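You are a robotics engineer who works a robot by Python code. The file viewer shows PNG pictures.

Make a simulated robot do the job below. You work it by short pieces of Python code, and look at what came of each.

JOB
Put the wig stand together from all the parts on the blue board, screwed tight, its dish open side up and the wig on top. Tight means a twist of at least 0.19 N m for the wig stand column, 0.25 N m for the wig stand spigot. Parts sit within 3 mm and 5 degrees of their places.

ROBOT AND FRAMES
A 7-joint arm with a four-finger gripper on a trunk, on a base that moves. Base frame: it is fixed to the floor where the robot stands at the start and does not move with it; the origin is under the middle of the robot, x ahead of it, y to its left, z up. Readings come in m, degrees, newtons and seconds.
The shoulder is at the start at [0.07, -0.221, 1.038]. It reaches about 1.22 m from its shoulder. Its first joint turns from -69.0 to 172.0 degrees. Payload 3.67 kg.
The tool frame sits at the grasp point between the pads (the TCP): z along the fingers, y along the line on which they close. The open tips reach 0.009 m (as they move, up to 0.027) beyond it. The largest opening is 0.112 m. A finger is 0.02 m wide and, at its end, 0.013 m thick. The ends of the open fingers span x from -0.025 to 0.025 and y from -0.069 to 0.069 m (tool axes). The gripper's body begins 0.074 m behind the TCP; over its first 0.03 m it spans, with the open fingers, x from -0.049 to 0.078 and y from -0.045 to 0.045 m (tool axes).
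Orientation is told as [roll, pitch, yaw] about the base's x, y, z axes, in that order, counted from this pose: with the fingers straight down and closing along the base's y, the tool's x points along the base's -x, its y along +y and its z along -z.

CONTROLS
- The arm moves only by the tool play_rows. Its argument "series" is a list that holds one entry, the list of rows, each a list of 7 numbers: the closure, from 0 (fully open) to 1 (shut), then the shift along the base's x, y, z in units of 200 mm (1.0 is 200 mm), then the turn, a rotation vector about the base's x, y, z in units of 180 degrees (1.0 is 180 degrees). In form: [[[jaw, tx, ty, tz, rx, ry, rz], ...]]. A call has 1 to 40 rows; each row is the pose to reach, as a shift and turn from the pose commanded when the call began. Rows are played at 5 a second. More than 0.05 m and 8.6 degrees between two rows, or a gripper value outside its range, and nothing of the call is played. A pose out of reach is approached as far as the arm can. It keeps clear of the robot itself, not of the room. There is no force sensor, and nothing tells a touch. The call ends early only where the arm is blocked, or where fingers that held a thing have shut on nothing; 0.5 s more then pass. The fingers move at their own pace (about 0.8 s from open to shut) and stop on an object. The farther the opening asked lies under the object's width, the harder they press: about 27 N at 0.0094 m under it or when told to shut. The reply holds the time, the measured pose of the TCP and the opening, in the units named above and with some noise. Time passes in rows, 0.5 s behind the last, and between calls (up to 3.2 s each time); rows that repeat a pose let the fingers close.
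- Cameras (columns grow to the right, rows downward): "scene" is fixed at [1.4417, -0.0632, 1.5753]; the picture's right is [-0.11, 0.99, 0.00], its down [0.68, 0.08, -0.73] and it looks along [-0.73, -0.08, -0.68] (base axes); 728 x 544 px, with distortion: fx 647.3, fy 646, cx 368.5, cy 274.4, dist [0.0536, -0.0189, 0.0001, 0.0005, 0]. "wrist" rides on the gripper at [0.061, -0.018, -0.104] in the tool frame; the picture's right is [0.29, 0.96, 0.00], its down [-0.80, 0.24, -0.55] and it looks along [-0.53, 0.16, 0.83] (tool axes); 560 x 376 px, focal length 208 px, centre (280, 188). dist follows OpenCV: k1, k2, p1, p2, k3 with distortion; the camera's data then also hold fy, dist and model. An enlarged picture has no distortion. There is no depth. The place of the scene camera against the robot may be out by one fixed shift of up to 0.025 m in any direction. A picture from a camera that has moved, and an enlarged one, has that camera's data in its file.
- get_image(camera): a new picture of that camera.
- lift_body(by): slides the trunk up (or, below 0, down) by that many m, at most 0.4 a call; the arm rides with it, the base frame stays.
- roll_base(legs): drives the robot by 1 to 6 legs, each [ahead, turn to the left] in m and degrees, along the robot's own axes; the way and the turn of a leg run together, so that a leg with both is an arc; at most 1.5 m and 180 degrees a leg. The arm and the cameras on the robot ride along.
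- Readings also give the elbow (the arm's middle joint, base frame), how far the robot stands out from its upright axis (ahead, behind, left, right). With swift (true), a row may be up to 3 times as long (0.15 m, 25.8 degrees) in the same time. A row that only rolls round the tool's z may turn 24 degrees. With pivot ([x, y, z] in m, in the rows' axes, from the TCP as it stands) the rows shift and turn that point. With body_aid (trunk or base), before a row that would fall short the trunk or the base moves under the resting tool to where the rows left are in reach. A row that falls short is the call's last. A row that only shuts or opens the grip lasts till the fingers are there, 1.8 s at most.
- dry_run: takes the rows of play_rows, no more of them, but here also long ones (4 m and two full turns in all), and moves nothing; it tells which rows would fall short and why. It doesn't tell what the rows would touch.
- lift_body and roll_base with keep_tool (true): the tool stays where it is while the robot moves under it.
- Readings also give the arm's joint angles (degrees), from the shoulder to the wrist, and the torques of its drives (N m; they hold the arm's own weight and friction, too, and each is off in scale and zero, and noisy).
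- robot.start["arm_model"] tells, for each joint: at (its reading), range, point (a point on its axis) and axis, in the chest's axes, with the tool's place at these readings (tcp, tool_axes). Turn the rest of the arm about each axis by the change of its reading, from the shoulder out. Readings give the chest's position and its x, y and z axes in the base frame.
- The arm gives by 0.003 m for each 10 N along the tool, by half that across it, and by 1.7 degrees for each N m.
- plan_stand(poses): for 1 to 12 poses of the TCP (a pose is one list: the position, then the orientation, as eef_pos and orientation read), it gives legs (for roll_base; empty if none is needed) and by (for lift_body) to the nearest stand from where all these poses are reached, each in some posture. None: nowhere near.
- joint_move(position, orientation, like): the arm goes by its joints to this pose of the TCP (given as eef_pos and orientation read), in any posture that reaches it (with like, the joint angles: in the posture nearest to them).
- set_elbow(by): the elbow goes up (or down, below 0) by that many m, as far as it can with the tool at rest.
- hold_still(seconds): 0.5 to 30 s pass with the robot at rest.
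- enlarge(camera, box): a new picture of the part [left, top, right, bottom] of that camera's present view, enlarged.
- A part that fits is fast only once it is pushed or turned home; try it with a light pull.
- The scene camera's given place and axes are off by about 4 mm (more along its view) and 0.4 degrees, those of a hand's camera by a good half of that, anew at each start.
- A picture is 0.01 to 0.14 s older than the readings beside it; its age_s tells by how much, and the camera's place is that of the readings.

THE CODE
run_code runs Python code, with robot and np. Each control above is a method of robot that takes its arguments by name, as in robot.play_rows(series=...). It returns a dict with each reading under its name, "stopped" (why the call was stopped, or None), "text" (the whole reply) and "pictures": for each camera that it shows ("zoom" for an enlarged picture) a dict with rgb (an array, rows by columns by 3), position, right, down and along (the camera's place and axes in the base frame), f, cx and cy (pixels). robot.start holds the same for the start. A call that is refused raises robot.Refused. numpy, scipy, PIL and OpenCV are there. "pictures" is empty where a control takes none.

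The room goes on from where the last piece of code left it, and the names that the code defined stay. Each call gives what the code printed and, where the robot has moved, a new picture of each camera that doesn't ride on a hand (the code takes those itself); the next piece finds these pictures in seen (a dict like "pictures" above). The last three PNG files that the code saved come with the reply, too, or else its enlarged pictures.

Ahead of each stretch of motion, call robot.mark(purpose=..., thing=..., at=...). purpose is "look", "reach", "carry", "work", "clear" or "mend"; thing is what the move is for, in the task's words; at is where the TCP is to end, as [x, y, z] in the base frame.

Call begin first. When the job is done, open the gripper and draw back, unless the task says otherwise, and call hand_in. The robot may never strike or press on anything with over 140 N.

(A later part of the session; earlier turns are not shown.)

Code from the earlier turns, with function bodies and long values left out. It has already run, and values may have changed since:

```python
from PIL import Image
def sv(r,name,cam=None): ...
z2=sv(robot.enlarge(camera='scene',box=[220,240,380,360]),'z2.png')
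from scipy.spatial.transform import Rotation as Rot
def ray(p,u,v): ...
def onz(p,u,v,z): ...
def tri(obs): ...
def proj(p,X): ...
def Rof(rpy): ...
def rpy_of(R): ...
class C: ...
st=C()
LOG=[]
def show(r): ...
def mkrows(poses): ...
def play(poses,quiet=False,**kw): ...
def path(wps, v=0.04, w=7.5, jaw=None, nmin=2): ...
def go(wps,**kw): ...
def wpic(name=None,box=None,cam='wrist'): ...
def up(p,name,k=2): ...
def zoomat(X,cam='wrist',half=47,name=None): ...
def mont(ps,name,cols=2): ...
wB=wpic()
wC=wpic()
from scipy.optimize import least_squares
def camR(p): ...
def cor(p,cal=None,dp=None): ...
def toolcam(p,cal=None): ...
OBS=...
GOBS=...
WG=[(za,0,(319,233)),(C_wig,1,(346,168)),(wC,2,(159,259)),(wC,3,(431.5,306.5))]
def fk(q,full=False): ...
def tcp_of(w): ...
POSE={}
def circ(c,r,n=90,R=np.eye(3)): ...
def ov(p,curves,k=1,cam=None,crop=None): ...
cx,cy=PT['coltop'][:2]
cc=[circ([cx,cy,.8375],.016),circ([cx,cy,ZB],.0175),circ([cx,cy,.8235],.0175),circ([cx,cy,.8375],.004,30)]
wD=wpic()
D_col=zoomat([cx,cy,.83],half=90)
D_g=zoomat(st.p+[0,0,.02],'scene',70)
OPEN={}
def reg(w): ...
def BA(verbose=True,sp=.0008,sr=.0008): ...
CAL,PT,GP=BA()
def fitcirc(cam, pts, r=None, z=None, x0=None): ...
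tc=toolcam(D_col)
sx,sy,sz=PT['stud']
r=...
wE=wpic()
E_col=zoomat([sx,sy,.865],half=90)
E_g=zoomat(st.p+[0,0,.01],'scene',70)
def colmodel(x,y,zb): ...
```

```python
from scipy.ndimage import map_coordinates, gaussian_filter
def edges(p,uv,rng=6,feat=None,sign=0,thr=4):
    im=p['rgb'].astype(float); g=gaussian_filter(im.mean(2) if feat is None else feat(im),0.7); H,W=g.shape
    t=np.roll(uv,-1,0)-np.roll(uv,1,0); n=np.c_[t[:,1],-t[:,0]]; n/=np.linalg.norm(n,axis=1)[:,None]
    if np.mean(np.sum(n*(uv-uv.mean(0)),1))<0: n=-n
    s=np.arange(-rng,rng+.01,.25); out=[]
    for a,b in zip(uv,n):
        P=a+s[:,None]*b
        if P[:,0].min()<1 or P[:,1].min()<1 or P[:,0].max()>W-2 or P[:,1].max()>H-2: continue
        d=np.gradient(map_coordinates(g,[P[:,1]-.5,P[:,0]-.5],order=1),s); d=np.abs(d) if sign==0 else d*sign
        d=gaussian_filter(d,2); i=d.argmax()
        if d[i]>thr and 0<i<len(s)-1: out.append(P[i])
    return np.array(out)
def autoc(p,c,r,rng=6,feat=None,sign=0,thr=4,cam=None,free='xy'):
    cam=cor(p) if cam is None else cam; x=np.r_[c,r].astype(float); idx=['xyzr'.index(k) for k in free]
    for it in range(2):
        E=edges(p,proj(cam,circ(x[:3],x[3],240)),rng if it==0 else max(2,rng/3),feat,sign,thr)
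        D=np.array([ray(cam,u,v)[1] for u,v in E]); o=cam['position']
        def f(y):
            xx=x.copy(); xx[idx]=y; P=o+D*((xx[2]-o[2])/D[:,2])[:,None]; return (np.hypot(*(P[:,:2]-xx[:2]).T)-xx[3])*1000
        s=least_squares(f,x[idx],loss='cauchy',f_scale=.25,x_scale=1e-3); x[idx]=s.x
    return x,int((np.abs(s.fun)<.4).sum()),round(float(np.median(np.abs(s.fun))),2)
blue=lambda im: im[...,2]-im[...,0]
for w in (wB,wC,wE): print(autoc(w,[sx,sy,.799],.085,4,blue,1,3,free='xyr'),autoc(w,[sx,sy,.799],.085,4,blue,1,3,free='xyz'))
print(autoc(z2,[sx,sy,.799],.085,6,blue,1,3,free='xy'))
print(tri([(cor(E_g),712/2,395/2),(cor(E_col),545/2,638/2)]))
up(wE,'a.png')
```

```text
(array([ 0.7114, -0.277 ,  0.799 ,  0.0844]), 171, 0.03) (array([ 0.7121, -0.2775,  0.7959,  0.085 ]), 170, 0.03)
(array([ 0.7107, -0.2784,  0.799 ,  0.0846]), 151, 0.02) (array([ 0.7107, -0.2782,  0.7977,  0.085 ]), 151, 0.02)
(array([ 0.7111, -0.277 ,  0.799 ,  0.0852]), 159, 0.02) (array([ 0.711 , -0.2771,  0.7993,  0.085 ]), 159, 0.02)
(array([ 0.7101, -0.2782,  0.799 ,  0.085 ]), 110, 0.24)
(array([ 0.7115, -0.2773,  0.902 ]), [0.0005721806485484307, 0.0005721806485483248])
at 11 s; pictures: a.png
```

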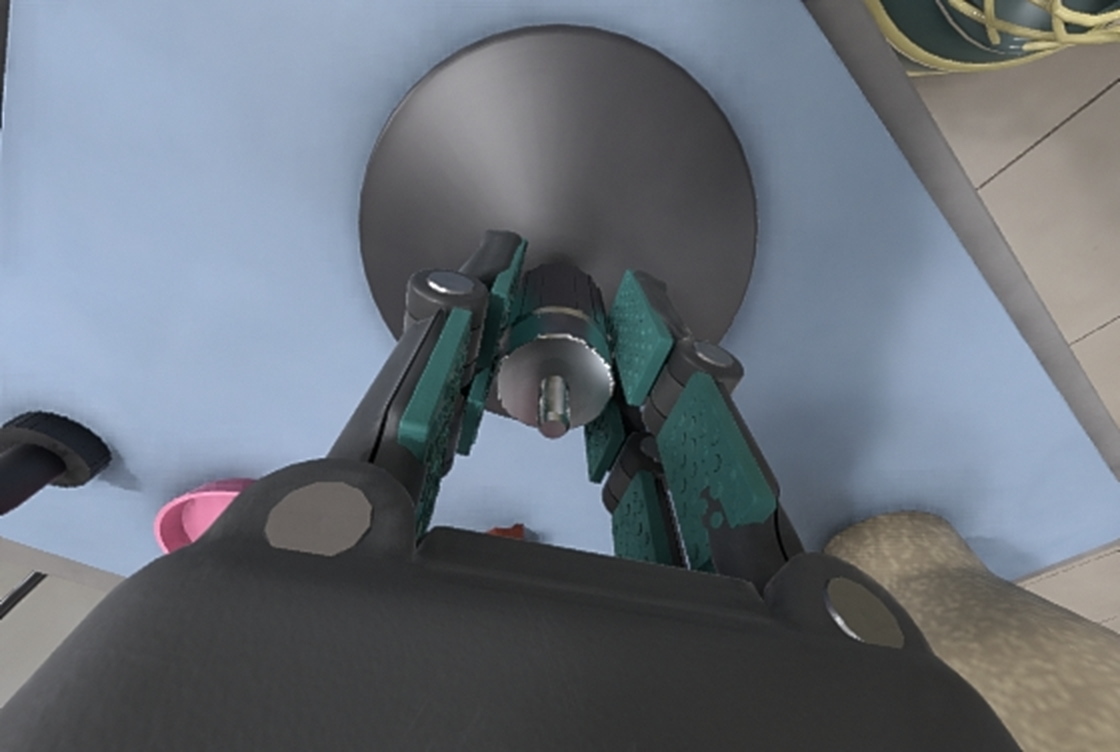

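```python
def wrench(r,r0):
    # change of external wrench on the tool between two readings at nearly the same pose
    P,RR,pts,axs=fk(r['joint angles'],True); J=np.vstack([np.cross(axs,P-pts).T,axs.T])
    d=np.array(r['joint torques'])-np.array(r0['joint torques']); W=1/np.array([1,1,.8,.8,.15,.15,.1])
    return -np.linalg.lstsq(J.T*W[:,None],d*W,rcond=None)[0]
rE=st.last
robot.mark(purpose='carry',thing='wig stand column',at=[sx,sy,0.862])
p0=st.p+[-.0004,-.0001,0]
r=play([(1,p0+[0,0,-.004],st.R),(1,p0+[0,0,-.0075],st.R),(1,p0+[0,0,-.0105],st.R)])
print(wrench(r,rE))
def basefix():
    w=wpic(); reg(w); T,Rt=tcp_of(w); x,n,m=autoc(w,[sx,sy,.798],.085,8,blue,1,3,free='xyz')
    print('tcp-base',T-x[:3],n,m,'cam tcp',T,rpy_of(Rt)); return w
wF=basefix(); print('before',tcp_of(wE)[0]-[0.711,-0.2771,0.7993])
F_g=zoomat([sx,sy,.85],'scene',61); F_col=zoomat(st.p+[0,0,-.0075],half=90)
Image.fromarray(ov(F_g,colmodel(sx,sy,.824),2)).save('b.png')
```

```text
t 12.2 pos [0.7104, -0.2779, 0.8611] ori [-0.2, 0.0, 21.8] open 0.0322 stop None
  q [104.2, 55.6, 77.1, 108.5, 97.0, 86.5, -150.0] tau [28.35, -6.35, 14.24, 2.01, -0.24, 0.16, -0.14] elbow [0.3839, -0.6312, 1.11] chest [0.001, 0.0005, 1.0382]
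[ 4.6243  1.1138  0.0405  0.0039  0.9941 -0.0432]
tcp-base [-0.0003  0.0001  0.0616] 176 0.09 cam tcp [ 0.7116 -0.2756  0.8595] [-0.1405 -0.1035 21.9229]
before [ 0.0005 -0.0003  0.0732]
at 12 s; pictures: scene, b.png
```

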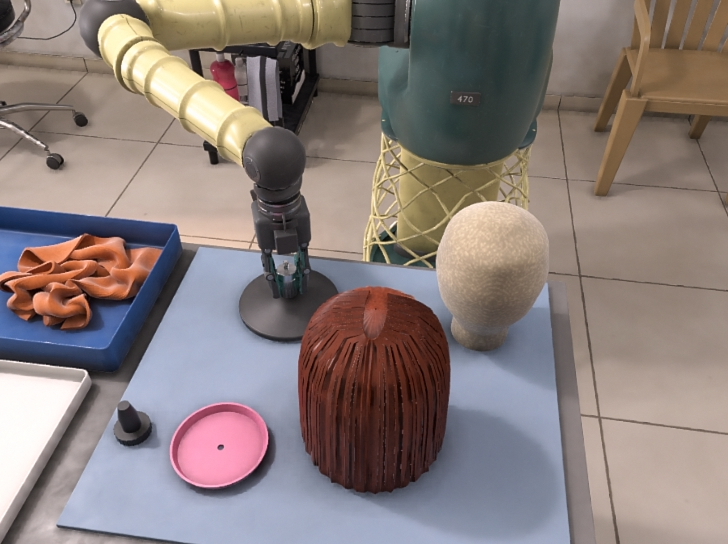

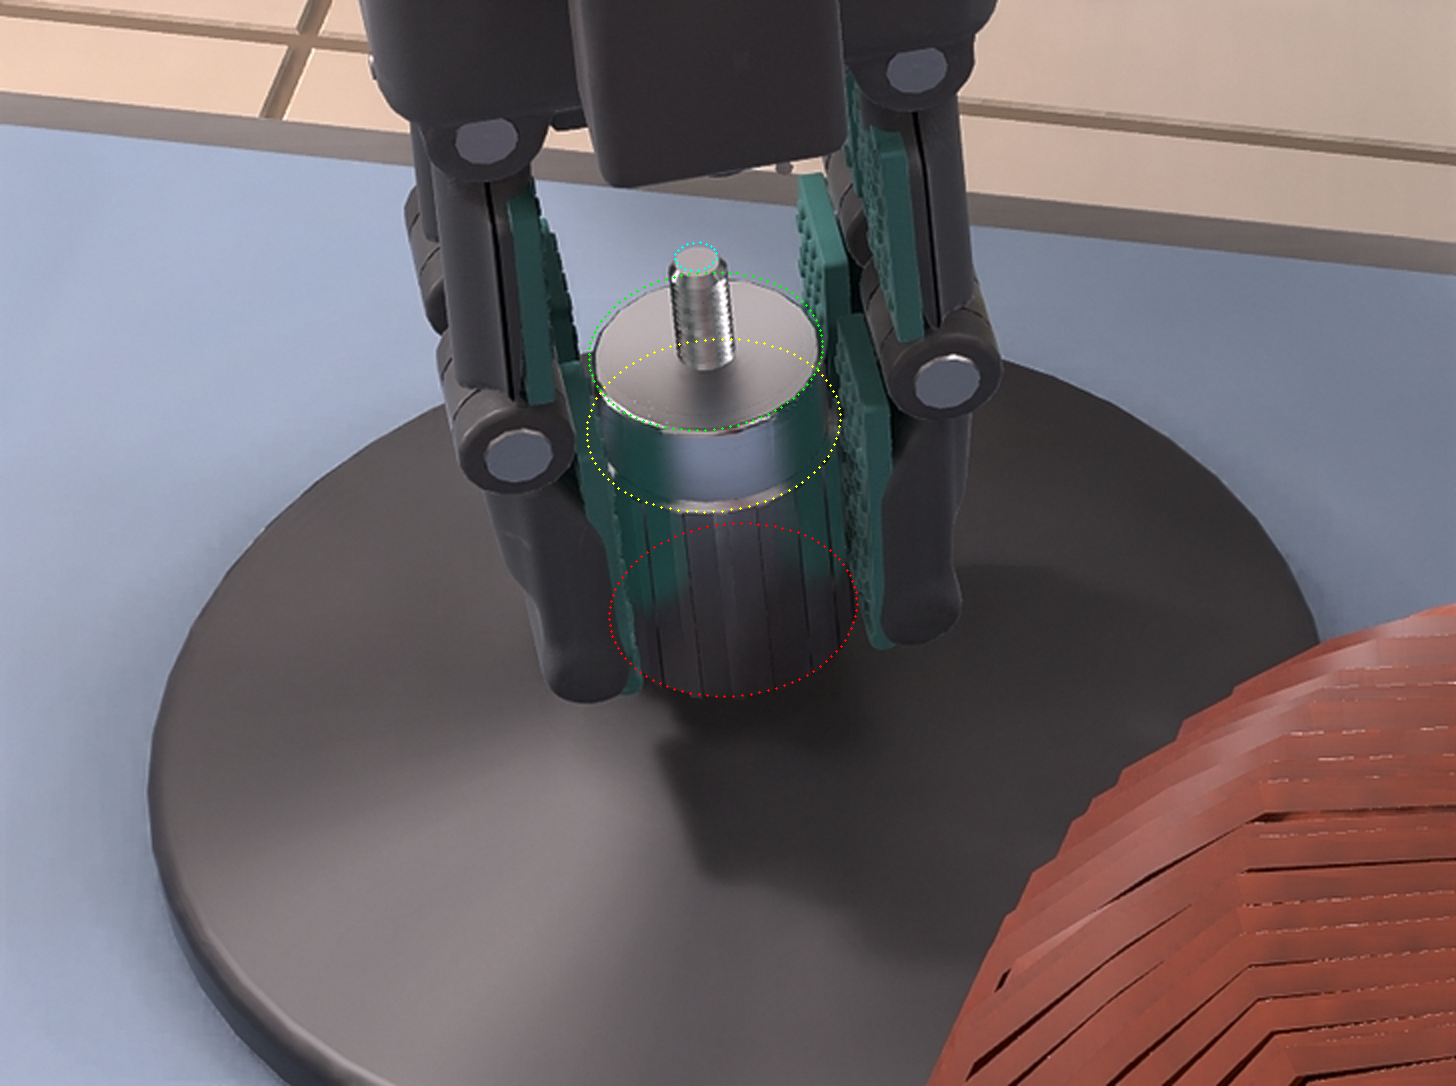

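```python
robot.mark(purpose='work',thing='wig stand column',at=[sx,sy,0.854])
p0=st.p.copy()
r=play([(1,p0+[0,0,-.004],st.R),(1,p0+[0,0,-.007],st.R)])
print(wrench(r,rE))
wG=basefix()
def colz(name='b.png',zb=.818):
    g=zoomat([sx,sy,.85],'scene',61); Image.fromarray(ov(g,colmodel(sx,sy,zb),2)).save(name); return g
G_g=colz()
```

```text
t 13.0 pos [0.7112, -0.2771, 0.858] ori [-0.2, -0.2, 21.8] open 0.0322 stop None
  q [104.1, 55.6, 76.9, 108.5, 96.8, 86.2, -149.9] tau [23.94, -8.93, 10.44, 3.55, 0.44, -0.07, -0.05] elbow [0.3865, -0.6303, 1.107] chest [0.0001, -0.0007, 1.0386]
[ 3.9414 -3.3057  7.1743  0.3988  0.4596  0.0508]
tcp-base [ 0.0002 -0.      0.0592] 175 0.08 cam tcp [ 0.7122 -0.2778  0.8582] [-0.2833 -0.1626 21.8408]
at 13 s; pictures: scene, b.png
```

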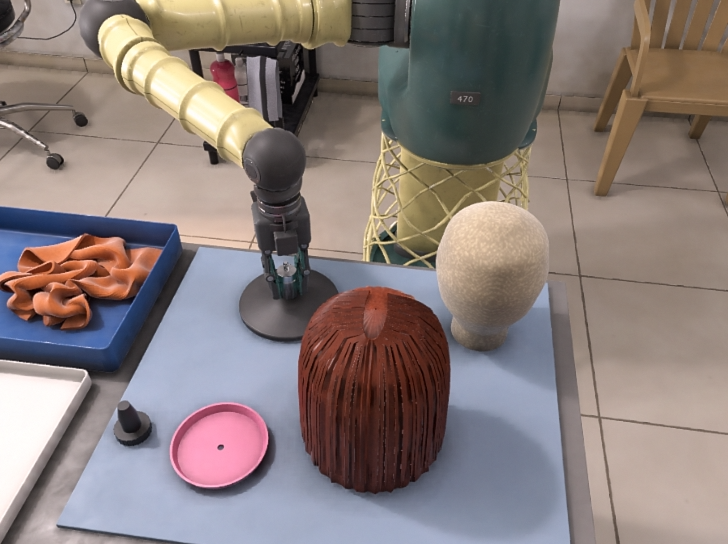

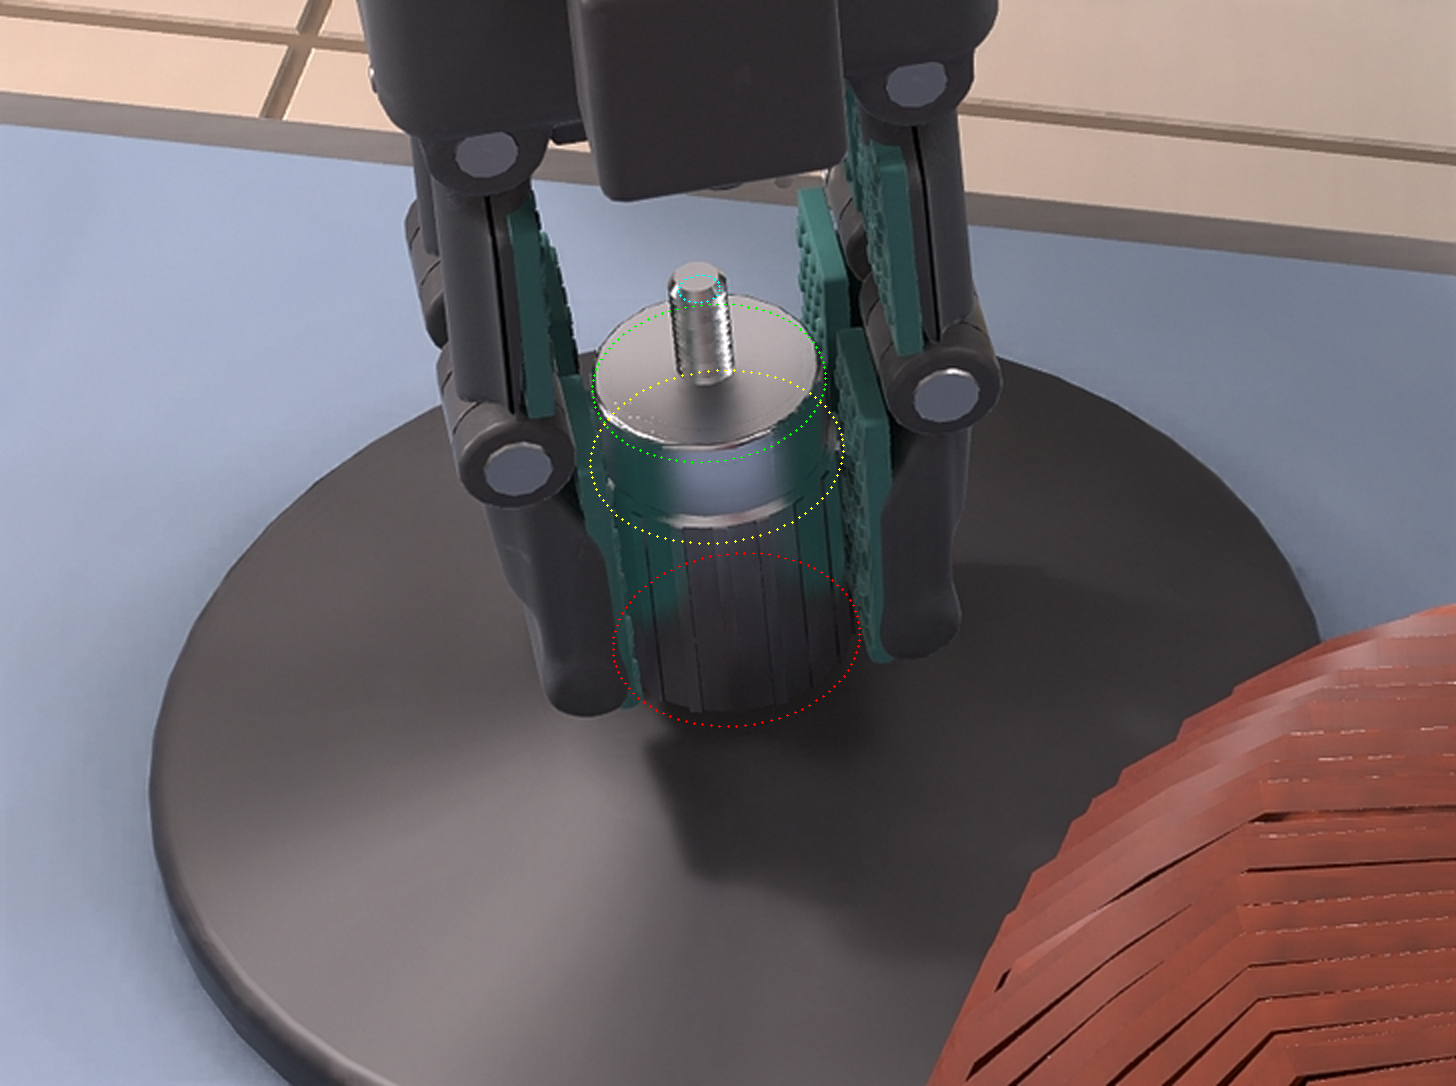

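```python
def rollrows(deg,j,step=22.5,a0=0):
    n=int(np.ceil(abs(deg)/step)); return [[j,0,0,0,0,0,(a0+deg*(i+1)/n)/180] for i in range(n)]
def raw(rows,quiet=False):
    r=robot.play_rows(series=[[list(map(float,x)) for x in rows]]); L=rows[-1]
    st.j=L[0]; st.p=st.p+np.array(L[1:4])*.2; st.R=Rot.from_rotvec(np.array(L[4:7])*np.pi).as_matrix()@st.R; st.last=r
    LOG.append((st.j,st.p.copy(),st.R.copy(),{k:v for k,v in r.items() if k!='pictures'}))
    if not quiet: show(r); print('  cmd',st.p,rpy_of(st.R),r.get("joints allow a turn about the tool's z of"))
    if r['stopped']: print(r['text'])
    return r
rows=rollrows(-312,1)
d=robot.dry_run(series=[rows]); print(d['text'])
if 'every row' in d['text']:
    robot.mark(purpose='work',thing='wig stand column',at=list(st.p))
    r=raw(rows); wH=basefix(); H_g=colz(); up(wH,'a.png')
```

```text
every row is in reach
t 16.2 pos [0.7121, -0.277, 0.8567] ori [-0.2, -0.1, 70.2] open 0.0322 stop None
  q [111.8, 54.1, 66.8, 108.5, 100.1, 81.1, 160.9] tau [26.86, -11.11, 12.39, 0.92, 0.33, 0.16, 0.0] elbow [0.3835, -0.6227, 1.1505] chest [0.0004, -0.0008, 1.0384]
  cmd [ 0.7108 -0.2776  0.855 ] [ 0.  0. 70.] [10.0, -330.0]
tcp-base [0.0003 0.0003 0.0575] 175 0.11 cam tcp [ 0.7125 -0.2759  0.8551] [-0.1951  0.0265 70.2981]
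at 16 s; pictures: scene, b.png, a.png
```

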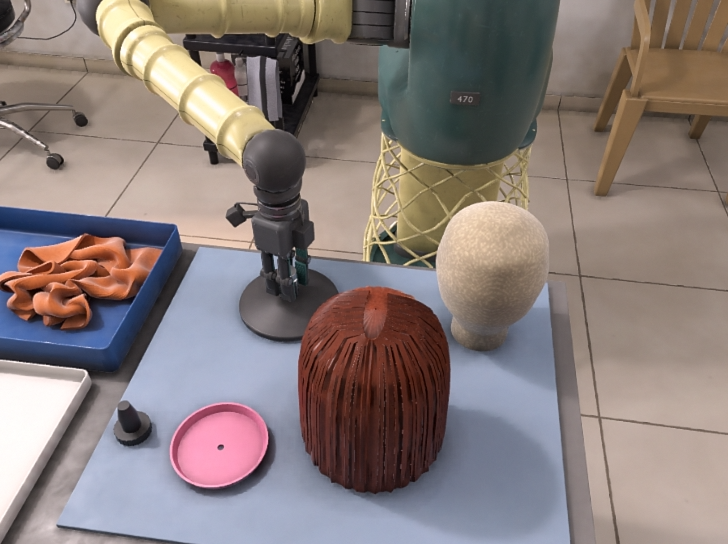

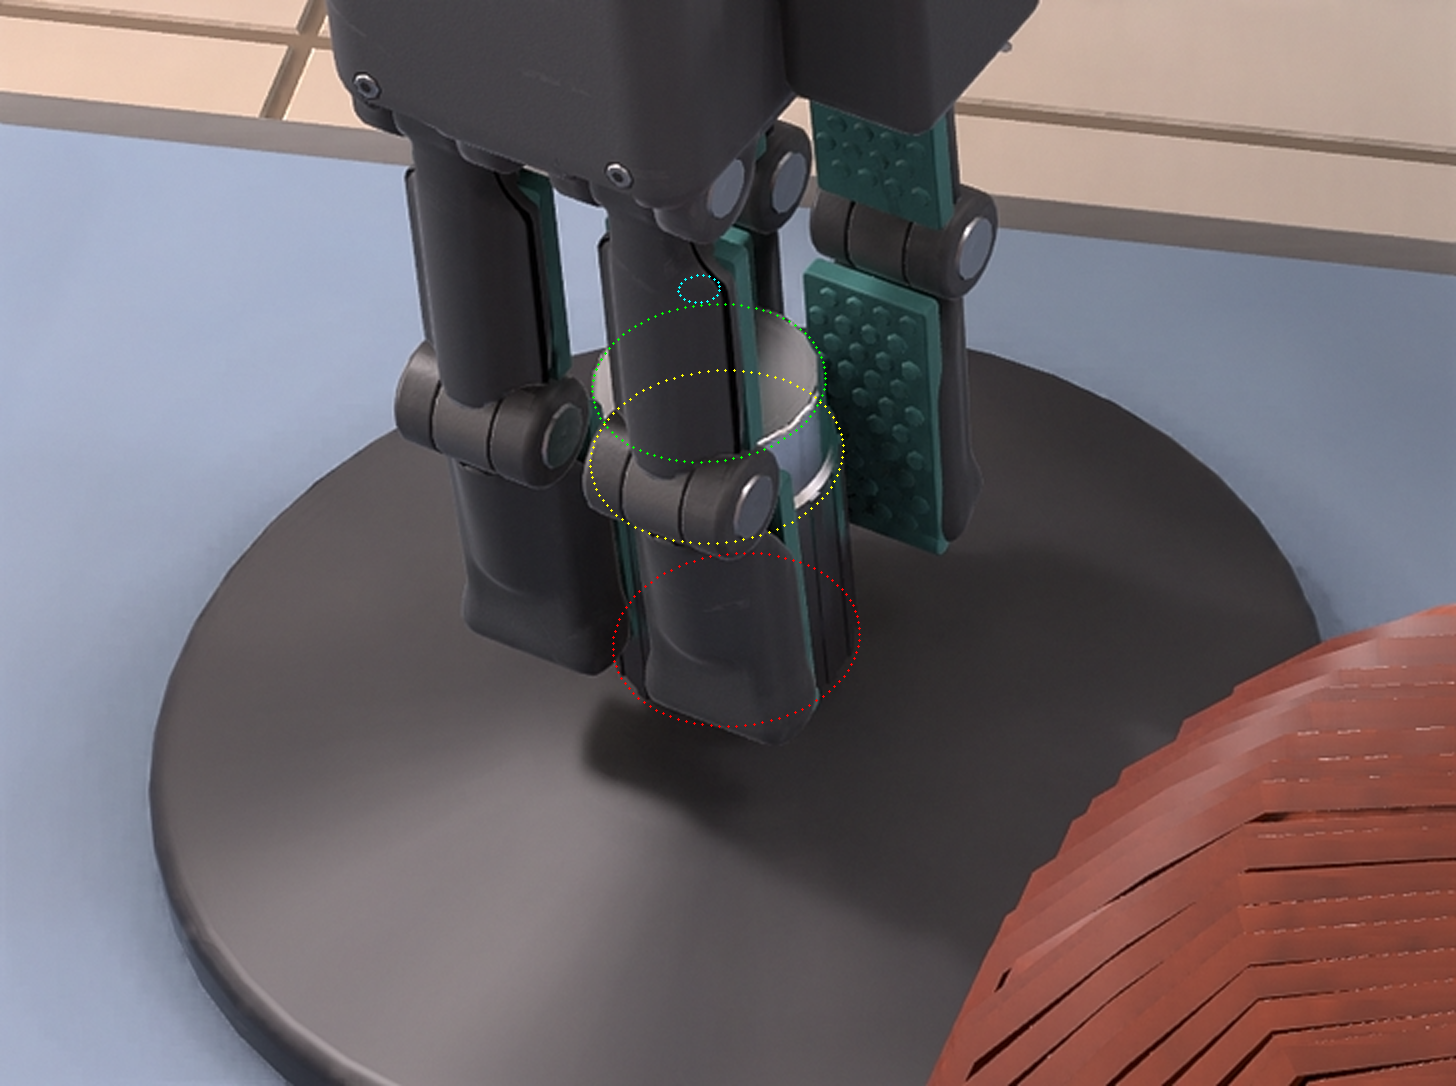

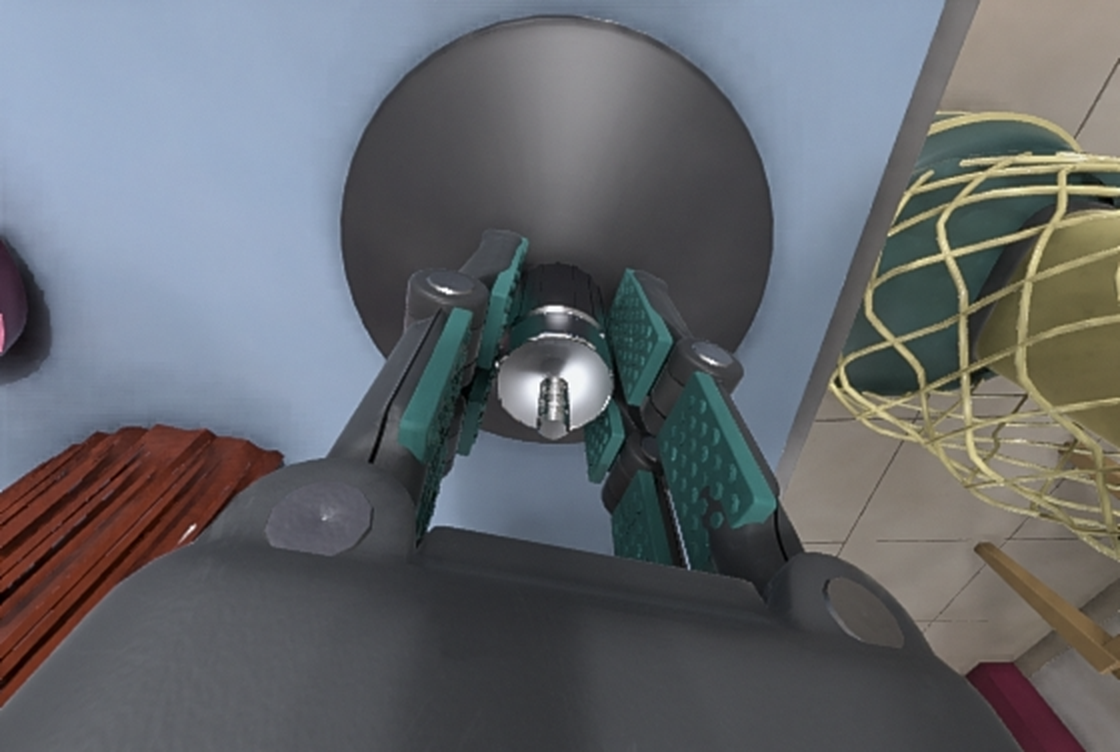

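```python
def stroke(jopen,back=315,fwd=315,dz=.0025):
    rows=[[jopen,0,0,0,0,0,0]]+rollrows(back,jopen)+[[1,0,0,0,0,0,back/180]]
    f=rollrows(-fwd,1,a0=back)
    for i,x in enumerate(f): x[3]=-dz*(i+1)/len(f)/.2
    try: return raw(rows+f)
    except robot.Refused as e:
        print('refused',e)
        for x in f: x[3]=-dz/.2
        return raw(rows+[[1,0,0,-dz/.2,0,0,back/180]]+f)
def coltool():
    z=wpic(None,[210,130,350,230]); tc=toolcam(z); return z,tc
robot.mark(purpose='work',thing='wig stand column',at=list(st.p+[0,0,-.0025]))
zH,_=coltool()
r=stroke(0.57); wI=basefix(); I_g=colz(zb=.8147); zI,_=coltool(); mont([zH,zI],'a.png')
```

```text
t 23.5 pos [0.7119, -0.2772, 0.8531] ori [-0.2, -0.4, 70.0] open 0.0322 stop None
  q [111.7, 54.2, 66.4, 108.7, 99.9, 80.4, 161.0] tau [26.26, -11.04, 12.29, 2.23, 0.33, -0.14, -0.2] elbow [0.3838, -0.622, 1.1454] chest [0.0003, -0.0009, 1.0388]
  cmd [ 0.7108 -0.2776  0.8525] [ 0.  0. 70.] [10.0, -330.0]
tcp-base [ 0.     -0.0002  0.0536] 173 0.06 cam tcp [ 0.7126 -0.276   0.853 ] [-0.3053 -0.2669 70.1715]
at 23 s; pictures: scene, b.png, a.png
```

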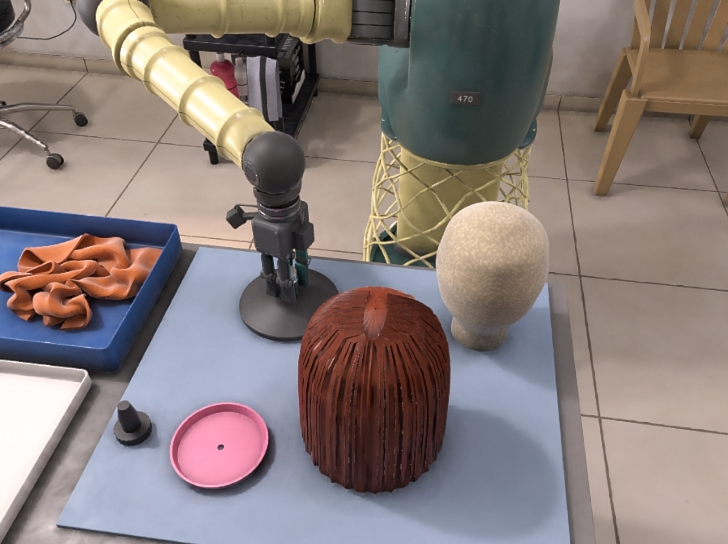

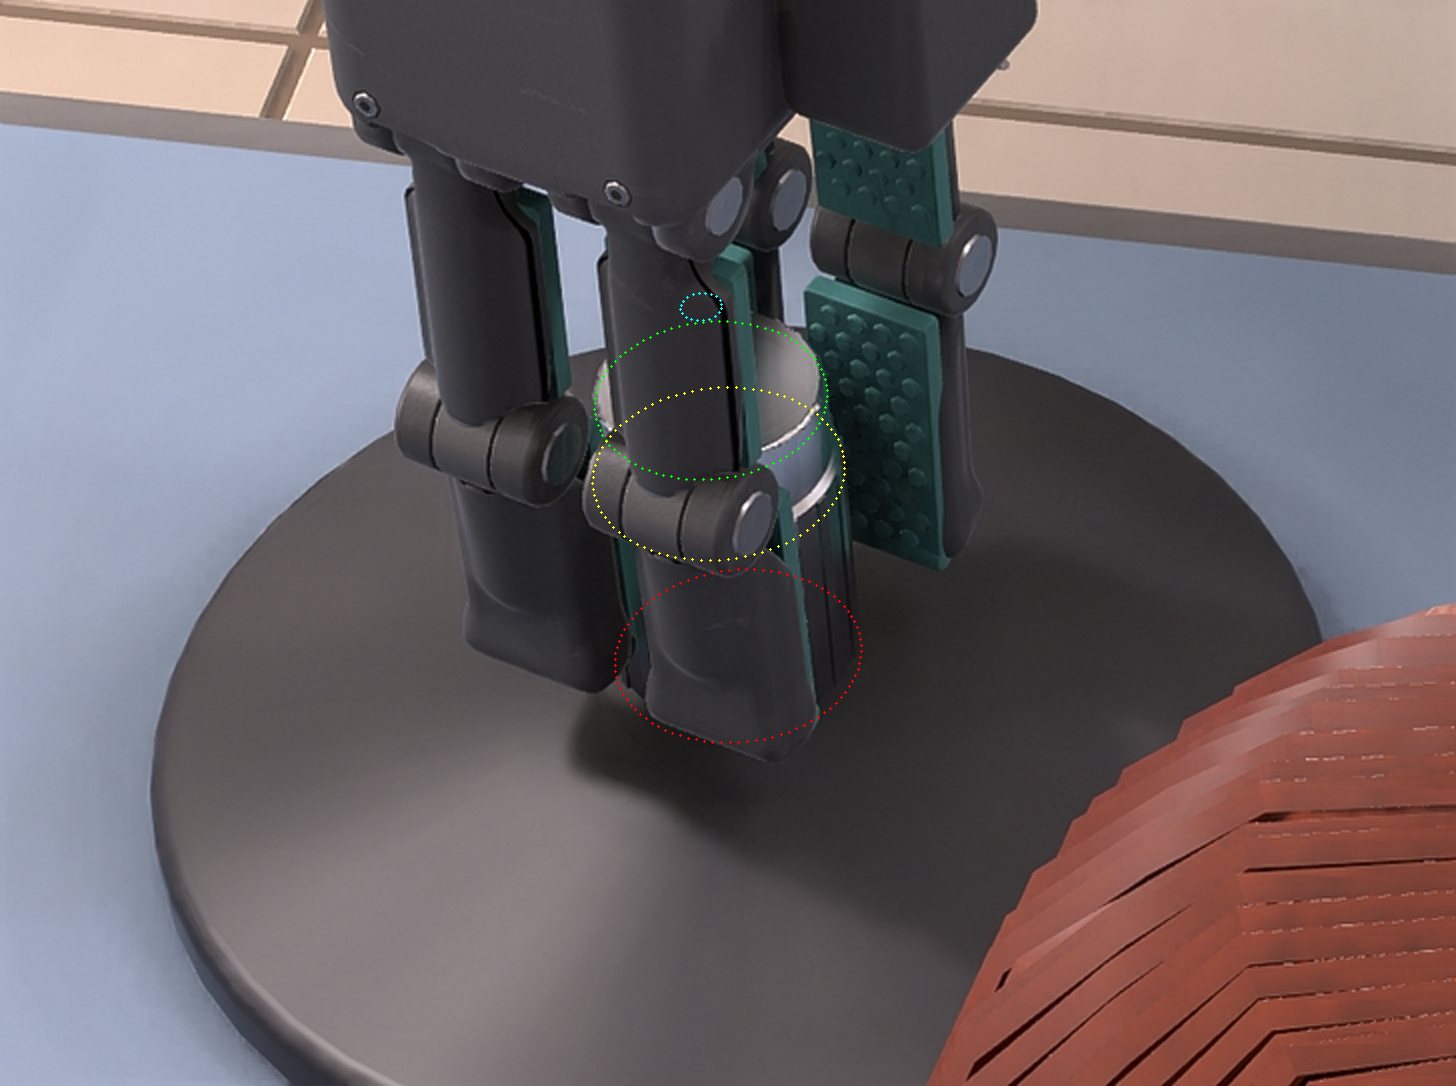

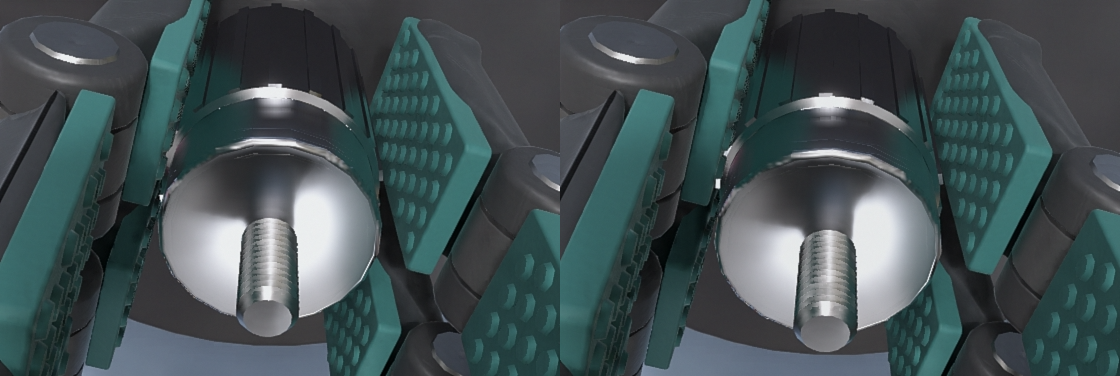

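```python
def basezoom(): return wpic(None,[228,250,350,350],'scene')
def rimphase(g):
    cam=cor(g); x,n,m=autoc(g,[sx,sy,.798],.085,6,blue,1,3,free='xy')
    E=edges(g,proj(cam,circ(x[:3],x[3],1440)),4,blue,1,3); P=np.array([onz(cam,u,v,.798) for u,v in E])[:,:2]-x[:2]
    a=np.arctan2(P[:,1],P[:,0]); rr=(np.hypot(*P.T)-.085)*1000; return np.degrees(a)%360,rr,x
bI=basezoom()
robot.mark(purpose='work',thing='wig stand column',at=list(st.p+[0,0,-.002]))
r=stroke(0.57,dz=.002); wJ=basefix(); J_g=colz(zb=.8147); zJ,_=coltool(); mont([zI,zJ],'a.png'); bJ=basezoom()
def dif(a,b,k=8):
    A=gaussian_filter(a['rgb'].astype(float).mean(2),1);B=gaussian_filter(b['rgb'].astype(float).mean(2),1); B*=np.median(A/B)
    return np.repeat(np.clip(128+k*(B-A),0,255).astype(np.uint8)[...,None],3,2)
mont([dif(H_g,I_g),dif(I_g,J_g)],'c.png')
```

```text
t 30.8 pos [0.7114, -0.2775, 0.8516] ori [0.0, 0.0, 69.7] open 0.0322 stop None
  q [111.4, 54.1, 66.6, 108.6, 99.9, 80.7, 161.4] tau [26.52, -10.72, 12.98, 2.99, 0.47, 0.1, 0.04] elbow [0.3844, -0.6245, 1.1459] chest [0.0005, -0.0008, 1.0386]
  cmd [ 0.7108 -0.2776  0.8505] [ 0.  0. 70.] [10.0, -330.0]
tcp-base [ 0.0002 -0.0003  0.051 ] 173 0.12 cam tcp [ 0.7119 -0.2757  0.8499] [-0.0381 -0.1265 69.8378]
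at 31 s; pictures: scene, b.png, a.png, c.png
```

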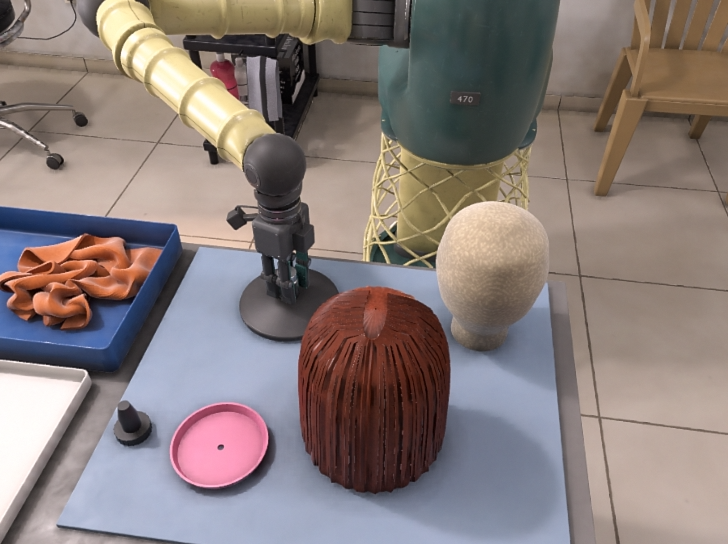

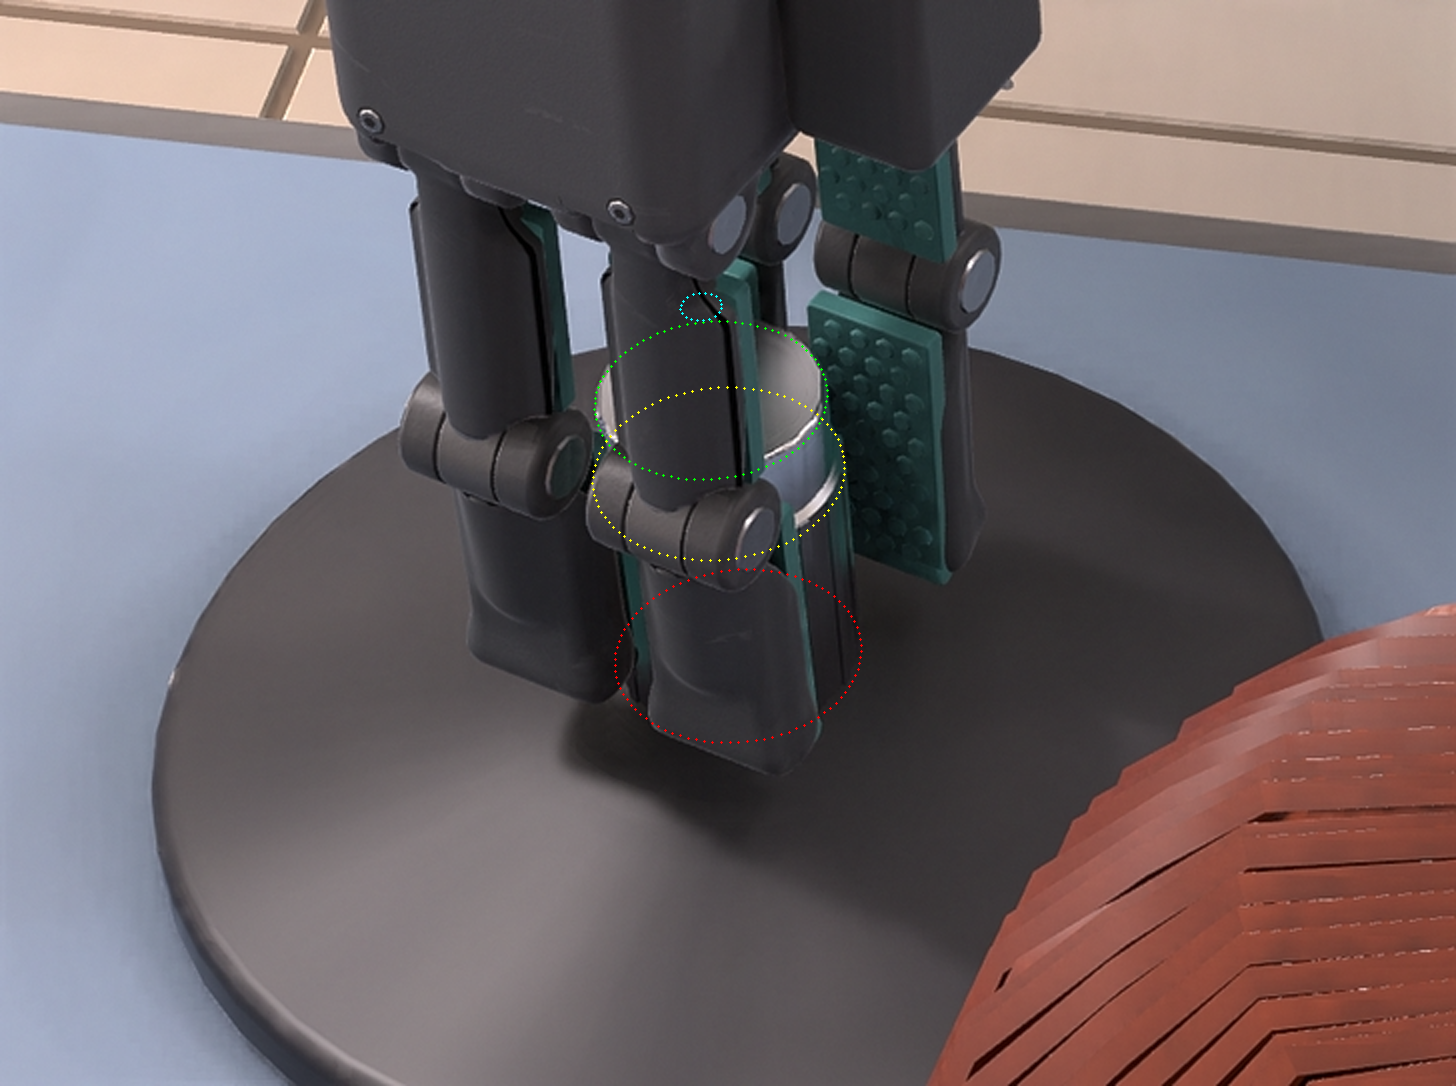

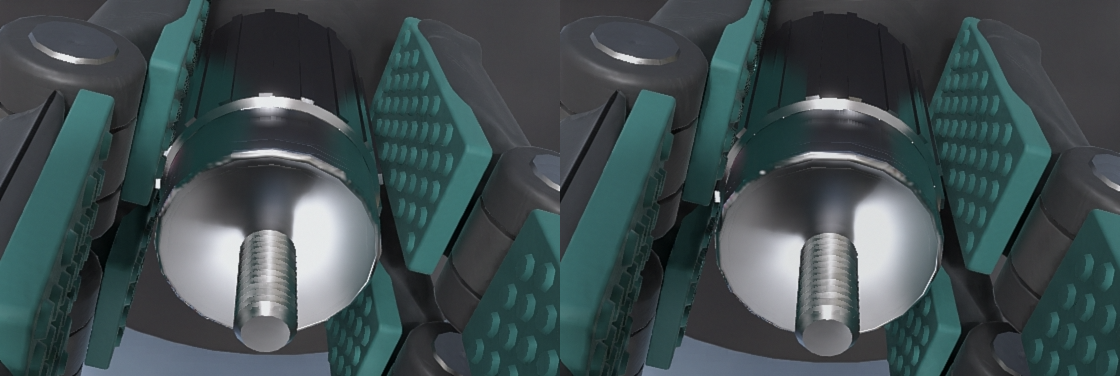

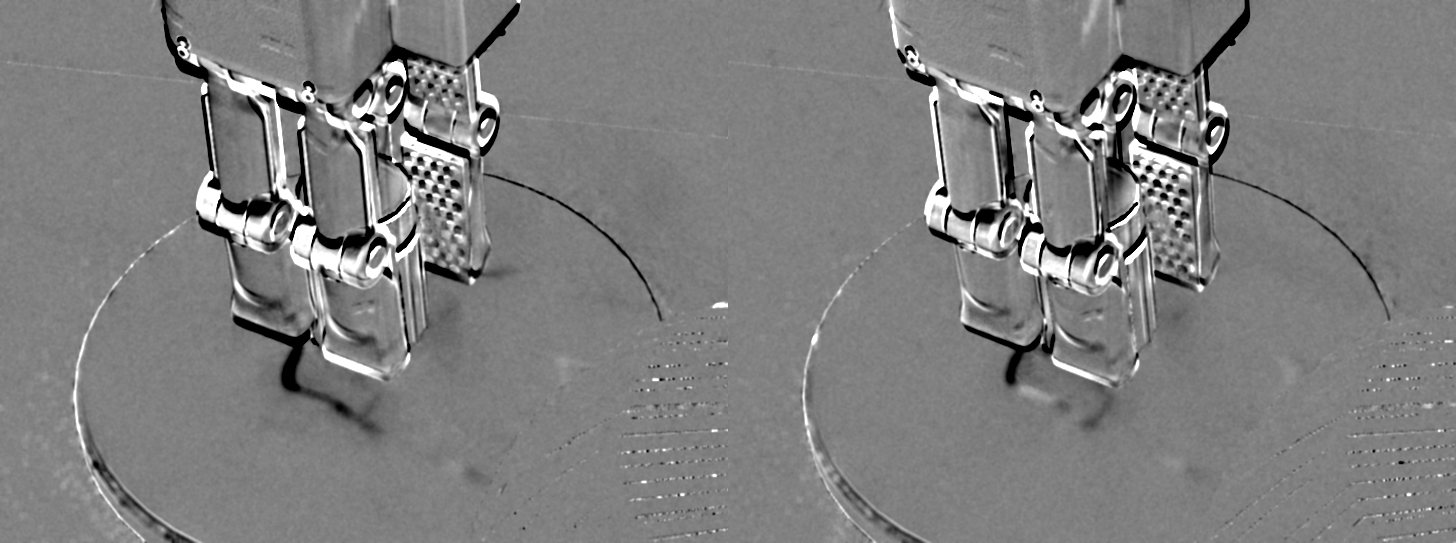

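```python
robot.mark(purpose='work',thing='wig stand column',at=list(st.p+[0,0,-.002]))
r=stroke(0.57,dz=.005); wK=basefix(); K_g=colz(zb=.8147); zK,_=coltool(); mont([zJ,zK],'a.png'); bK=basezoom()
mont([dif(bI,bJ),dif(bJ,bK)],'c.png')
```

```text
t 38.3 pos [0.7104, -0.2772, 0.8486] ori [-0.2, 0.0, 70.0] open 0.0324 stop None
  q [111.0, 54.2, 66.7, 108.6, 99.6, 80.5, 161.1] tau [24.58, -9.44, 11.3, 1.27, -0.25, -0.25, -0.12] elbow [0.383, -0.6222, 1.1431] chest [-0.0007, -0.0011, 1.0374]
  cmd [ 0.7108 -0.2776  0.8455] [ 0.  0. 70.] [10.0, -330.0]
tcp-base [ 0.0002 -0.0004  0.0487] 172 0.12 cam tcp [ 0.712  -0.2764  0.8482] [-0.1577 -0.1172 70.0472]
at 38 s; pictures: scene, b.png, a.png, c.png
```

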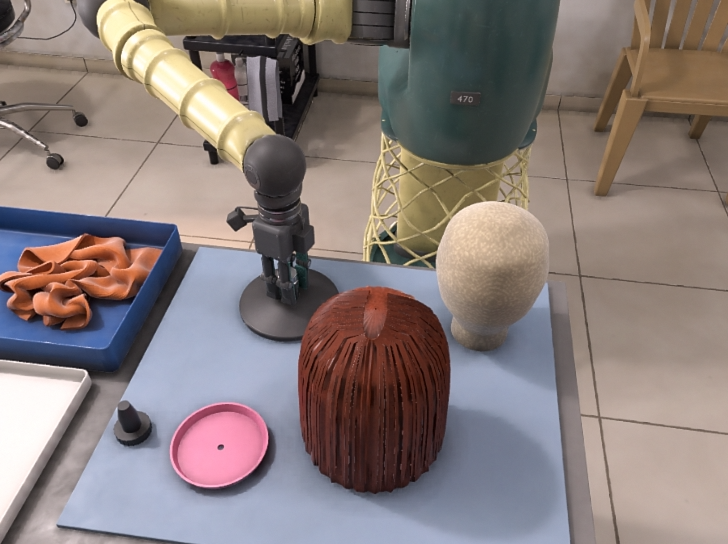

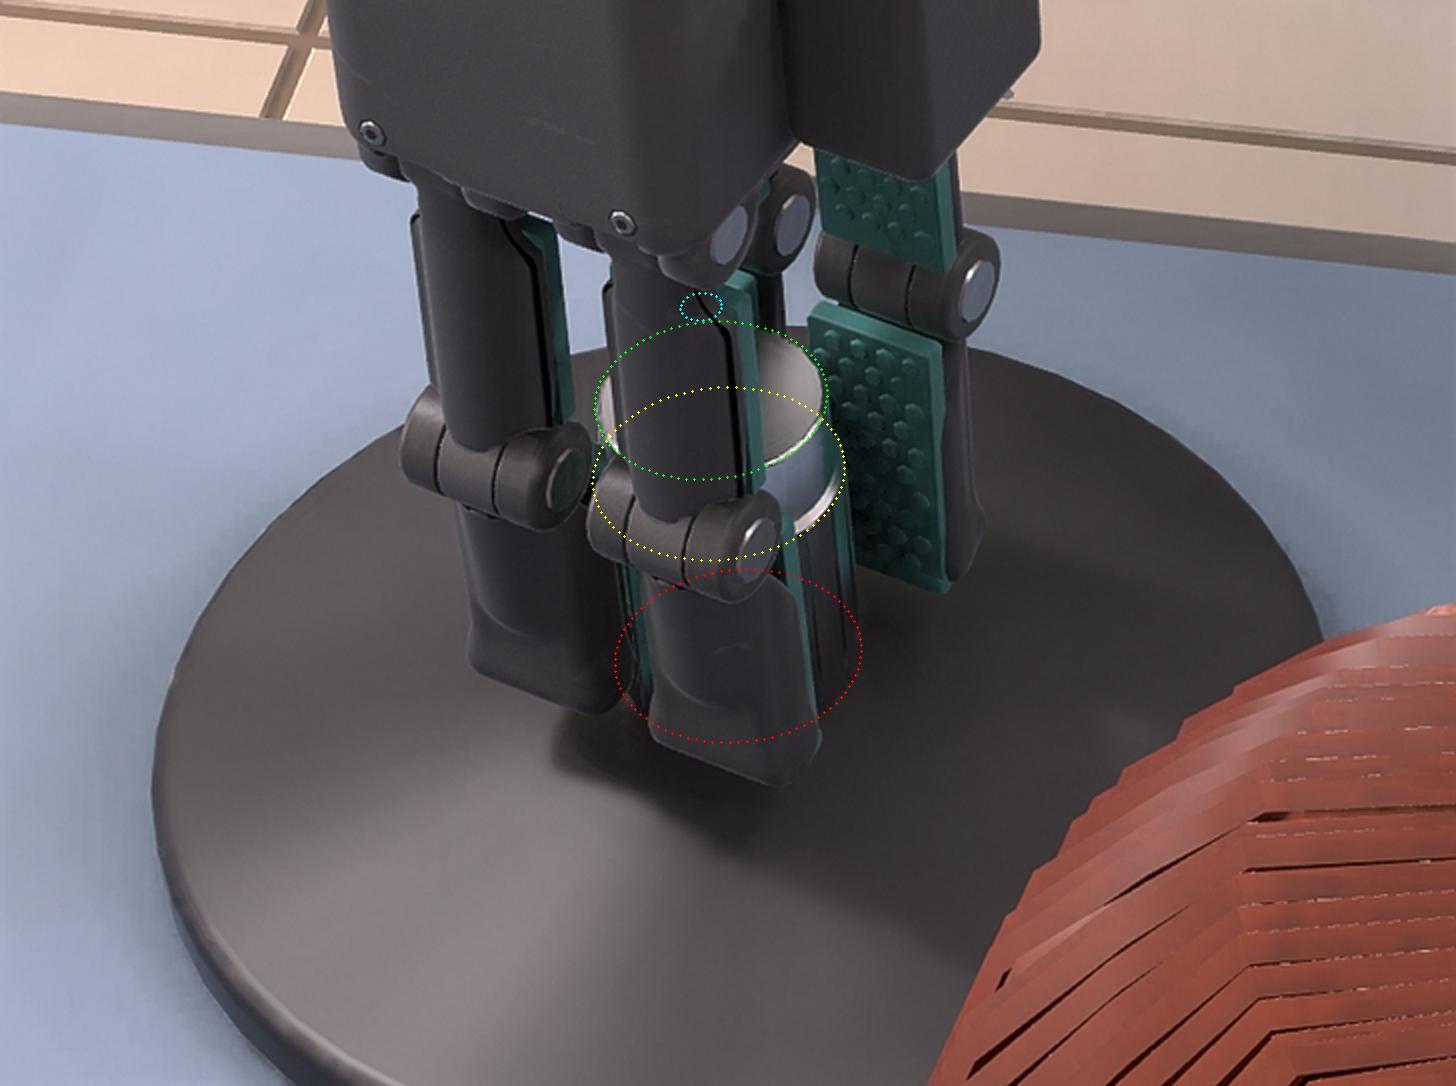

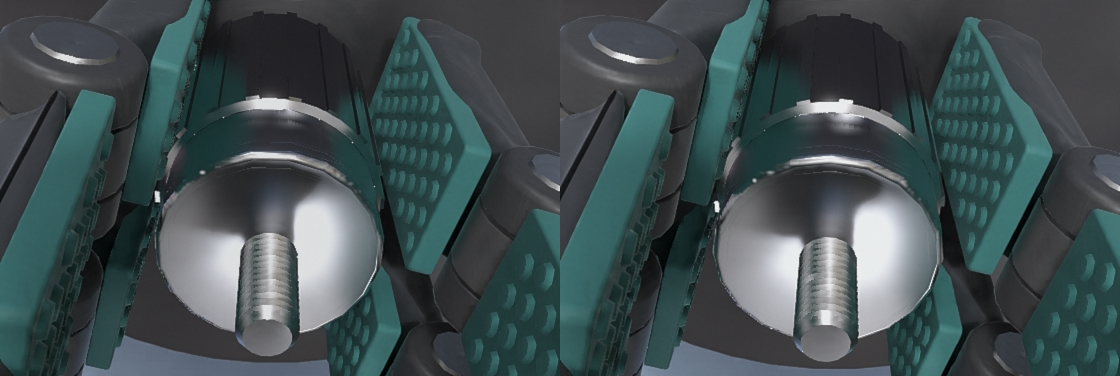

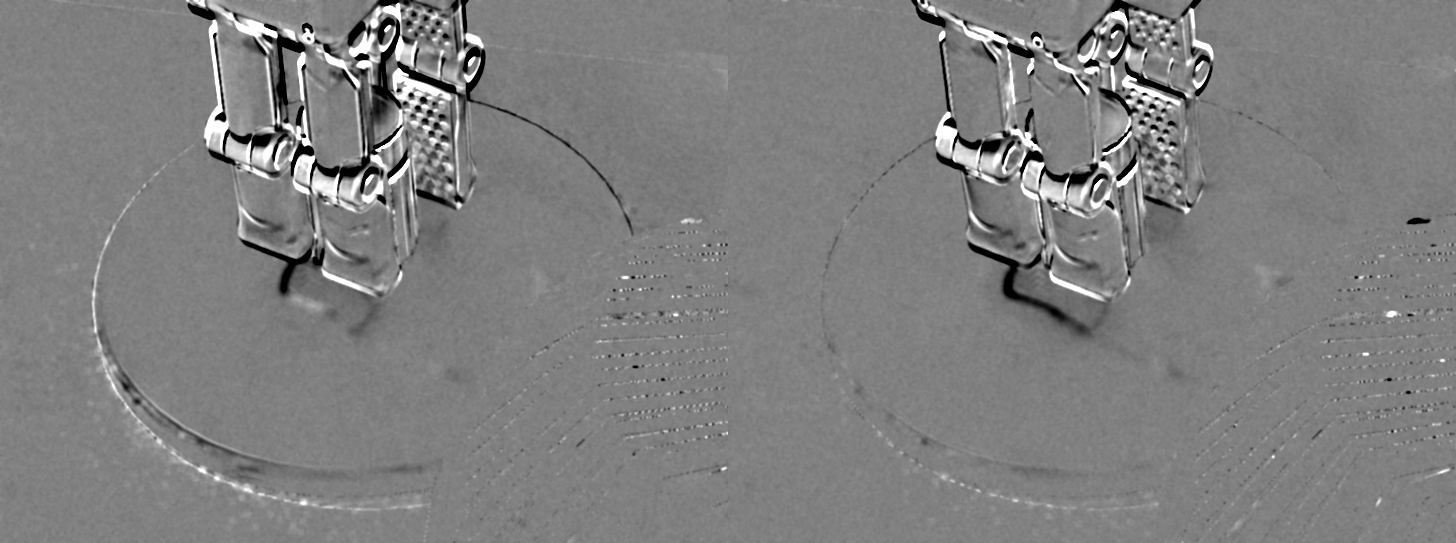

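```python
robot.mark(purpose='work',thing='wig stand column',at=[sx,sy,0.846])
up3=.003/.2
rows=[[.57,0,0,0,0,0,0]]+rollrows(180,.57)
for i,x in enumerate(rows[1:]): x[3]=up3*(i+1)/8
rows+=[[1,0,0,up3,0,0,1],[1,0,0,up3-.0045/.2,0,0,172/180]]
f=rollrows(-72,1,step=12,a0=172)
for x in f: x[3]=up3-.0045/.2
r=raw(rows+f)
wL=basefix(); L_g=colz(zb=.8147); zL,_=coltool(); mont([zK,zL],'a.png'); bL=basezoom()
mont([dif(bK,bL)],'c.png',1)
```

```text
t 42.9 pos [0.7114, -0.2766, 0.848] ori [0.0, 0.2, 170.2] open 0.032 stop None
  q [107.7, 54.9, 71.0, 108.7, 98.0, 82.6, 61.3] tau [24.0, -6.93, 9.7, 3.62, 0.15, 0.28, -0.24] elbow [0.385, -0.6314, 1.1261] chest [-0.0004, -0.0011, 1.0377]
  cmd [ 0.7108 -0.2776  0.844 ] [  0.   0. 170.] [110.0, -230.0]
tcp-base [-0.0005  0.0002  0.0476] 176 0.07 cam tcp [ 0.7118 -0.2758  0.8471] [ -0.0587   0.2031 170.4125]
at 43 s; pictures: scene, b.png, a.png, c.png
```

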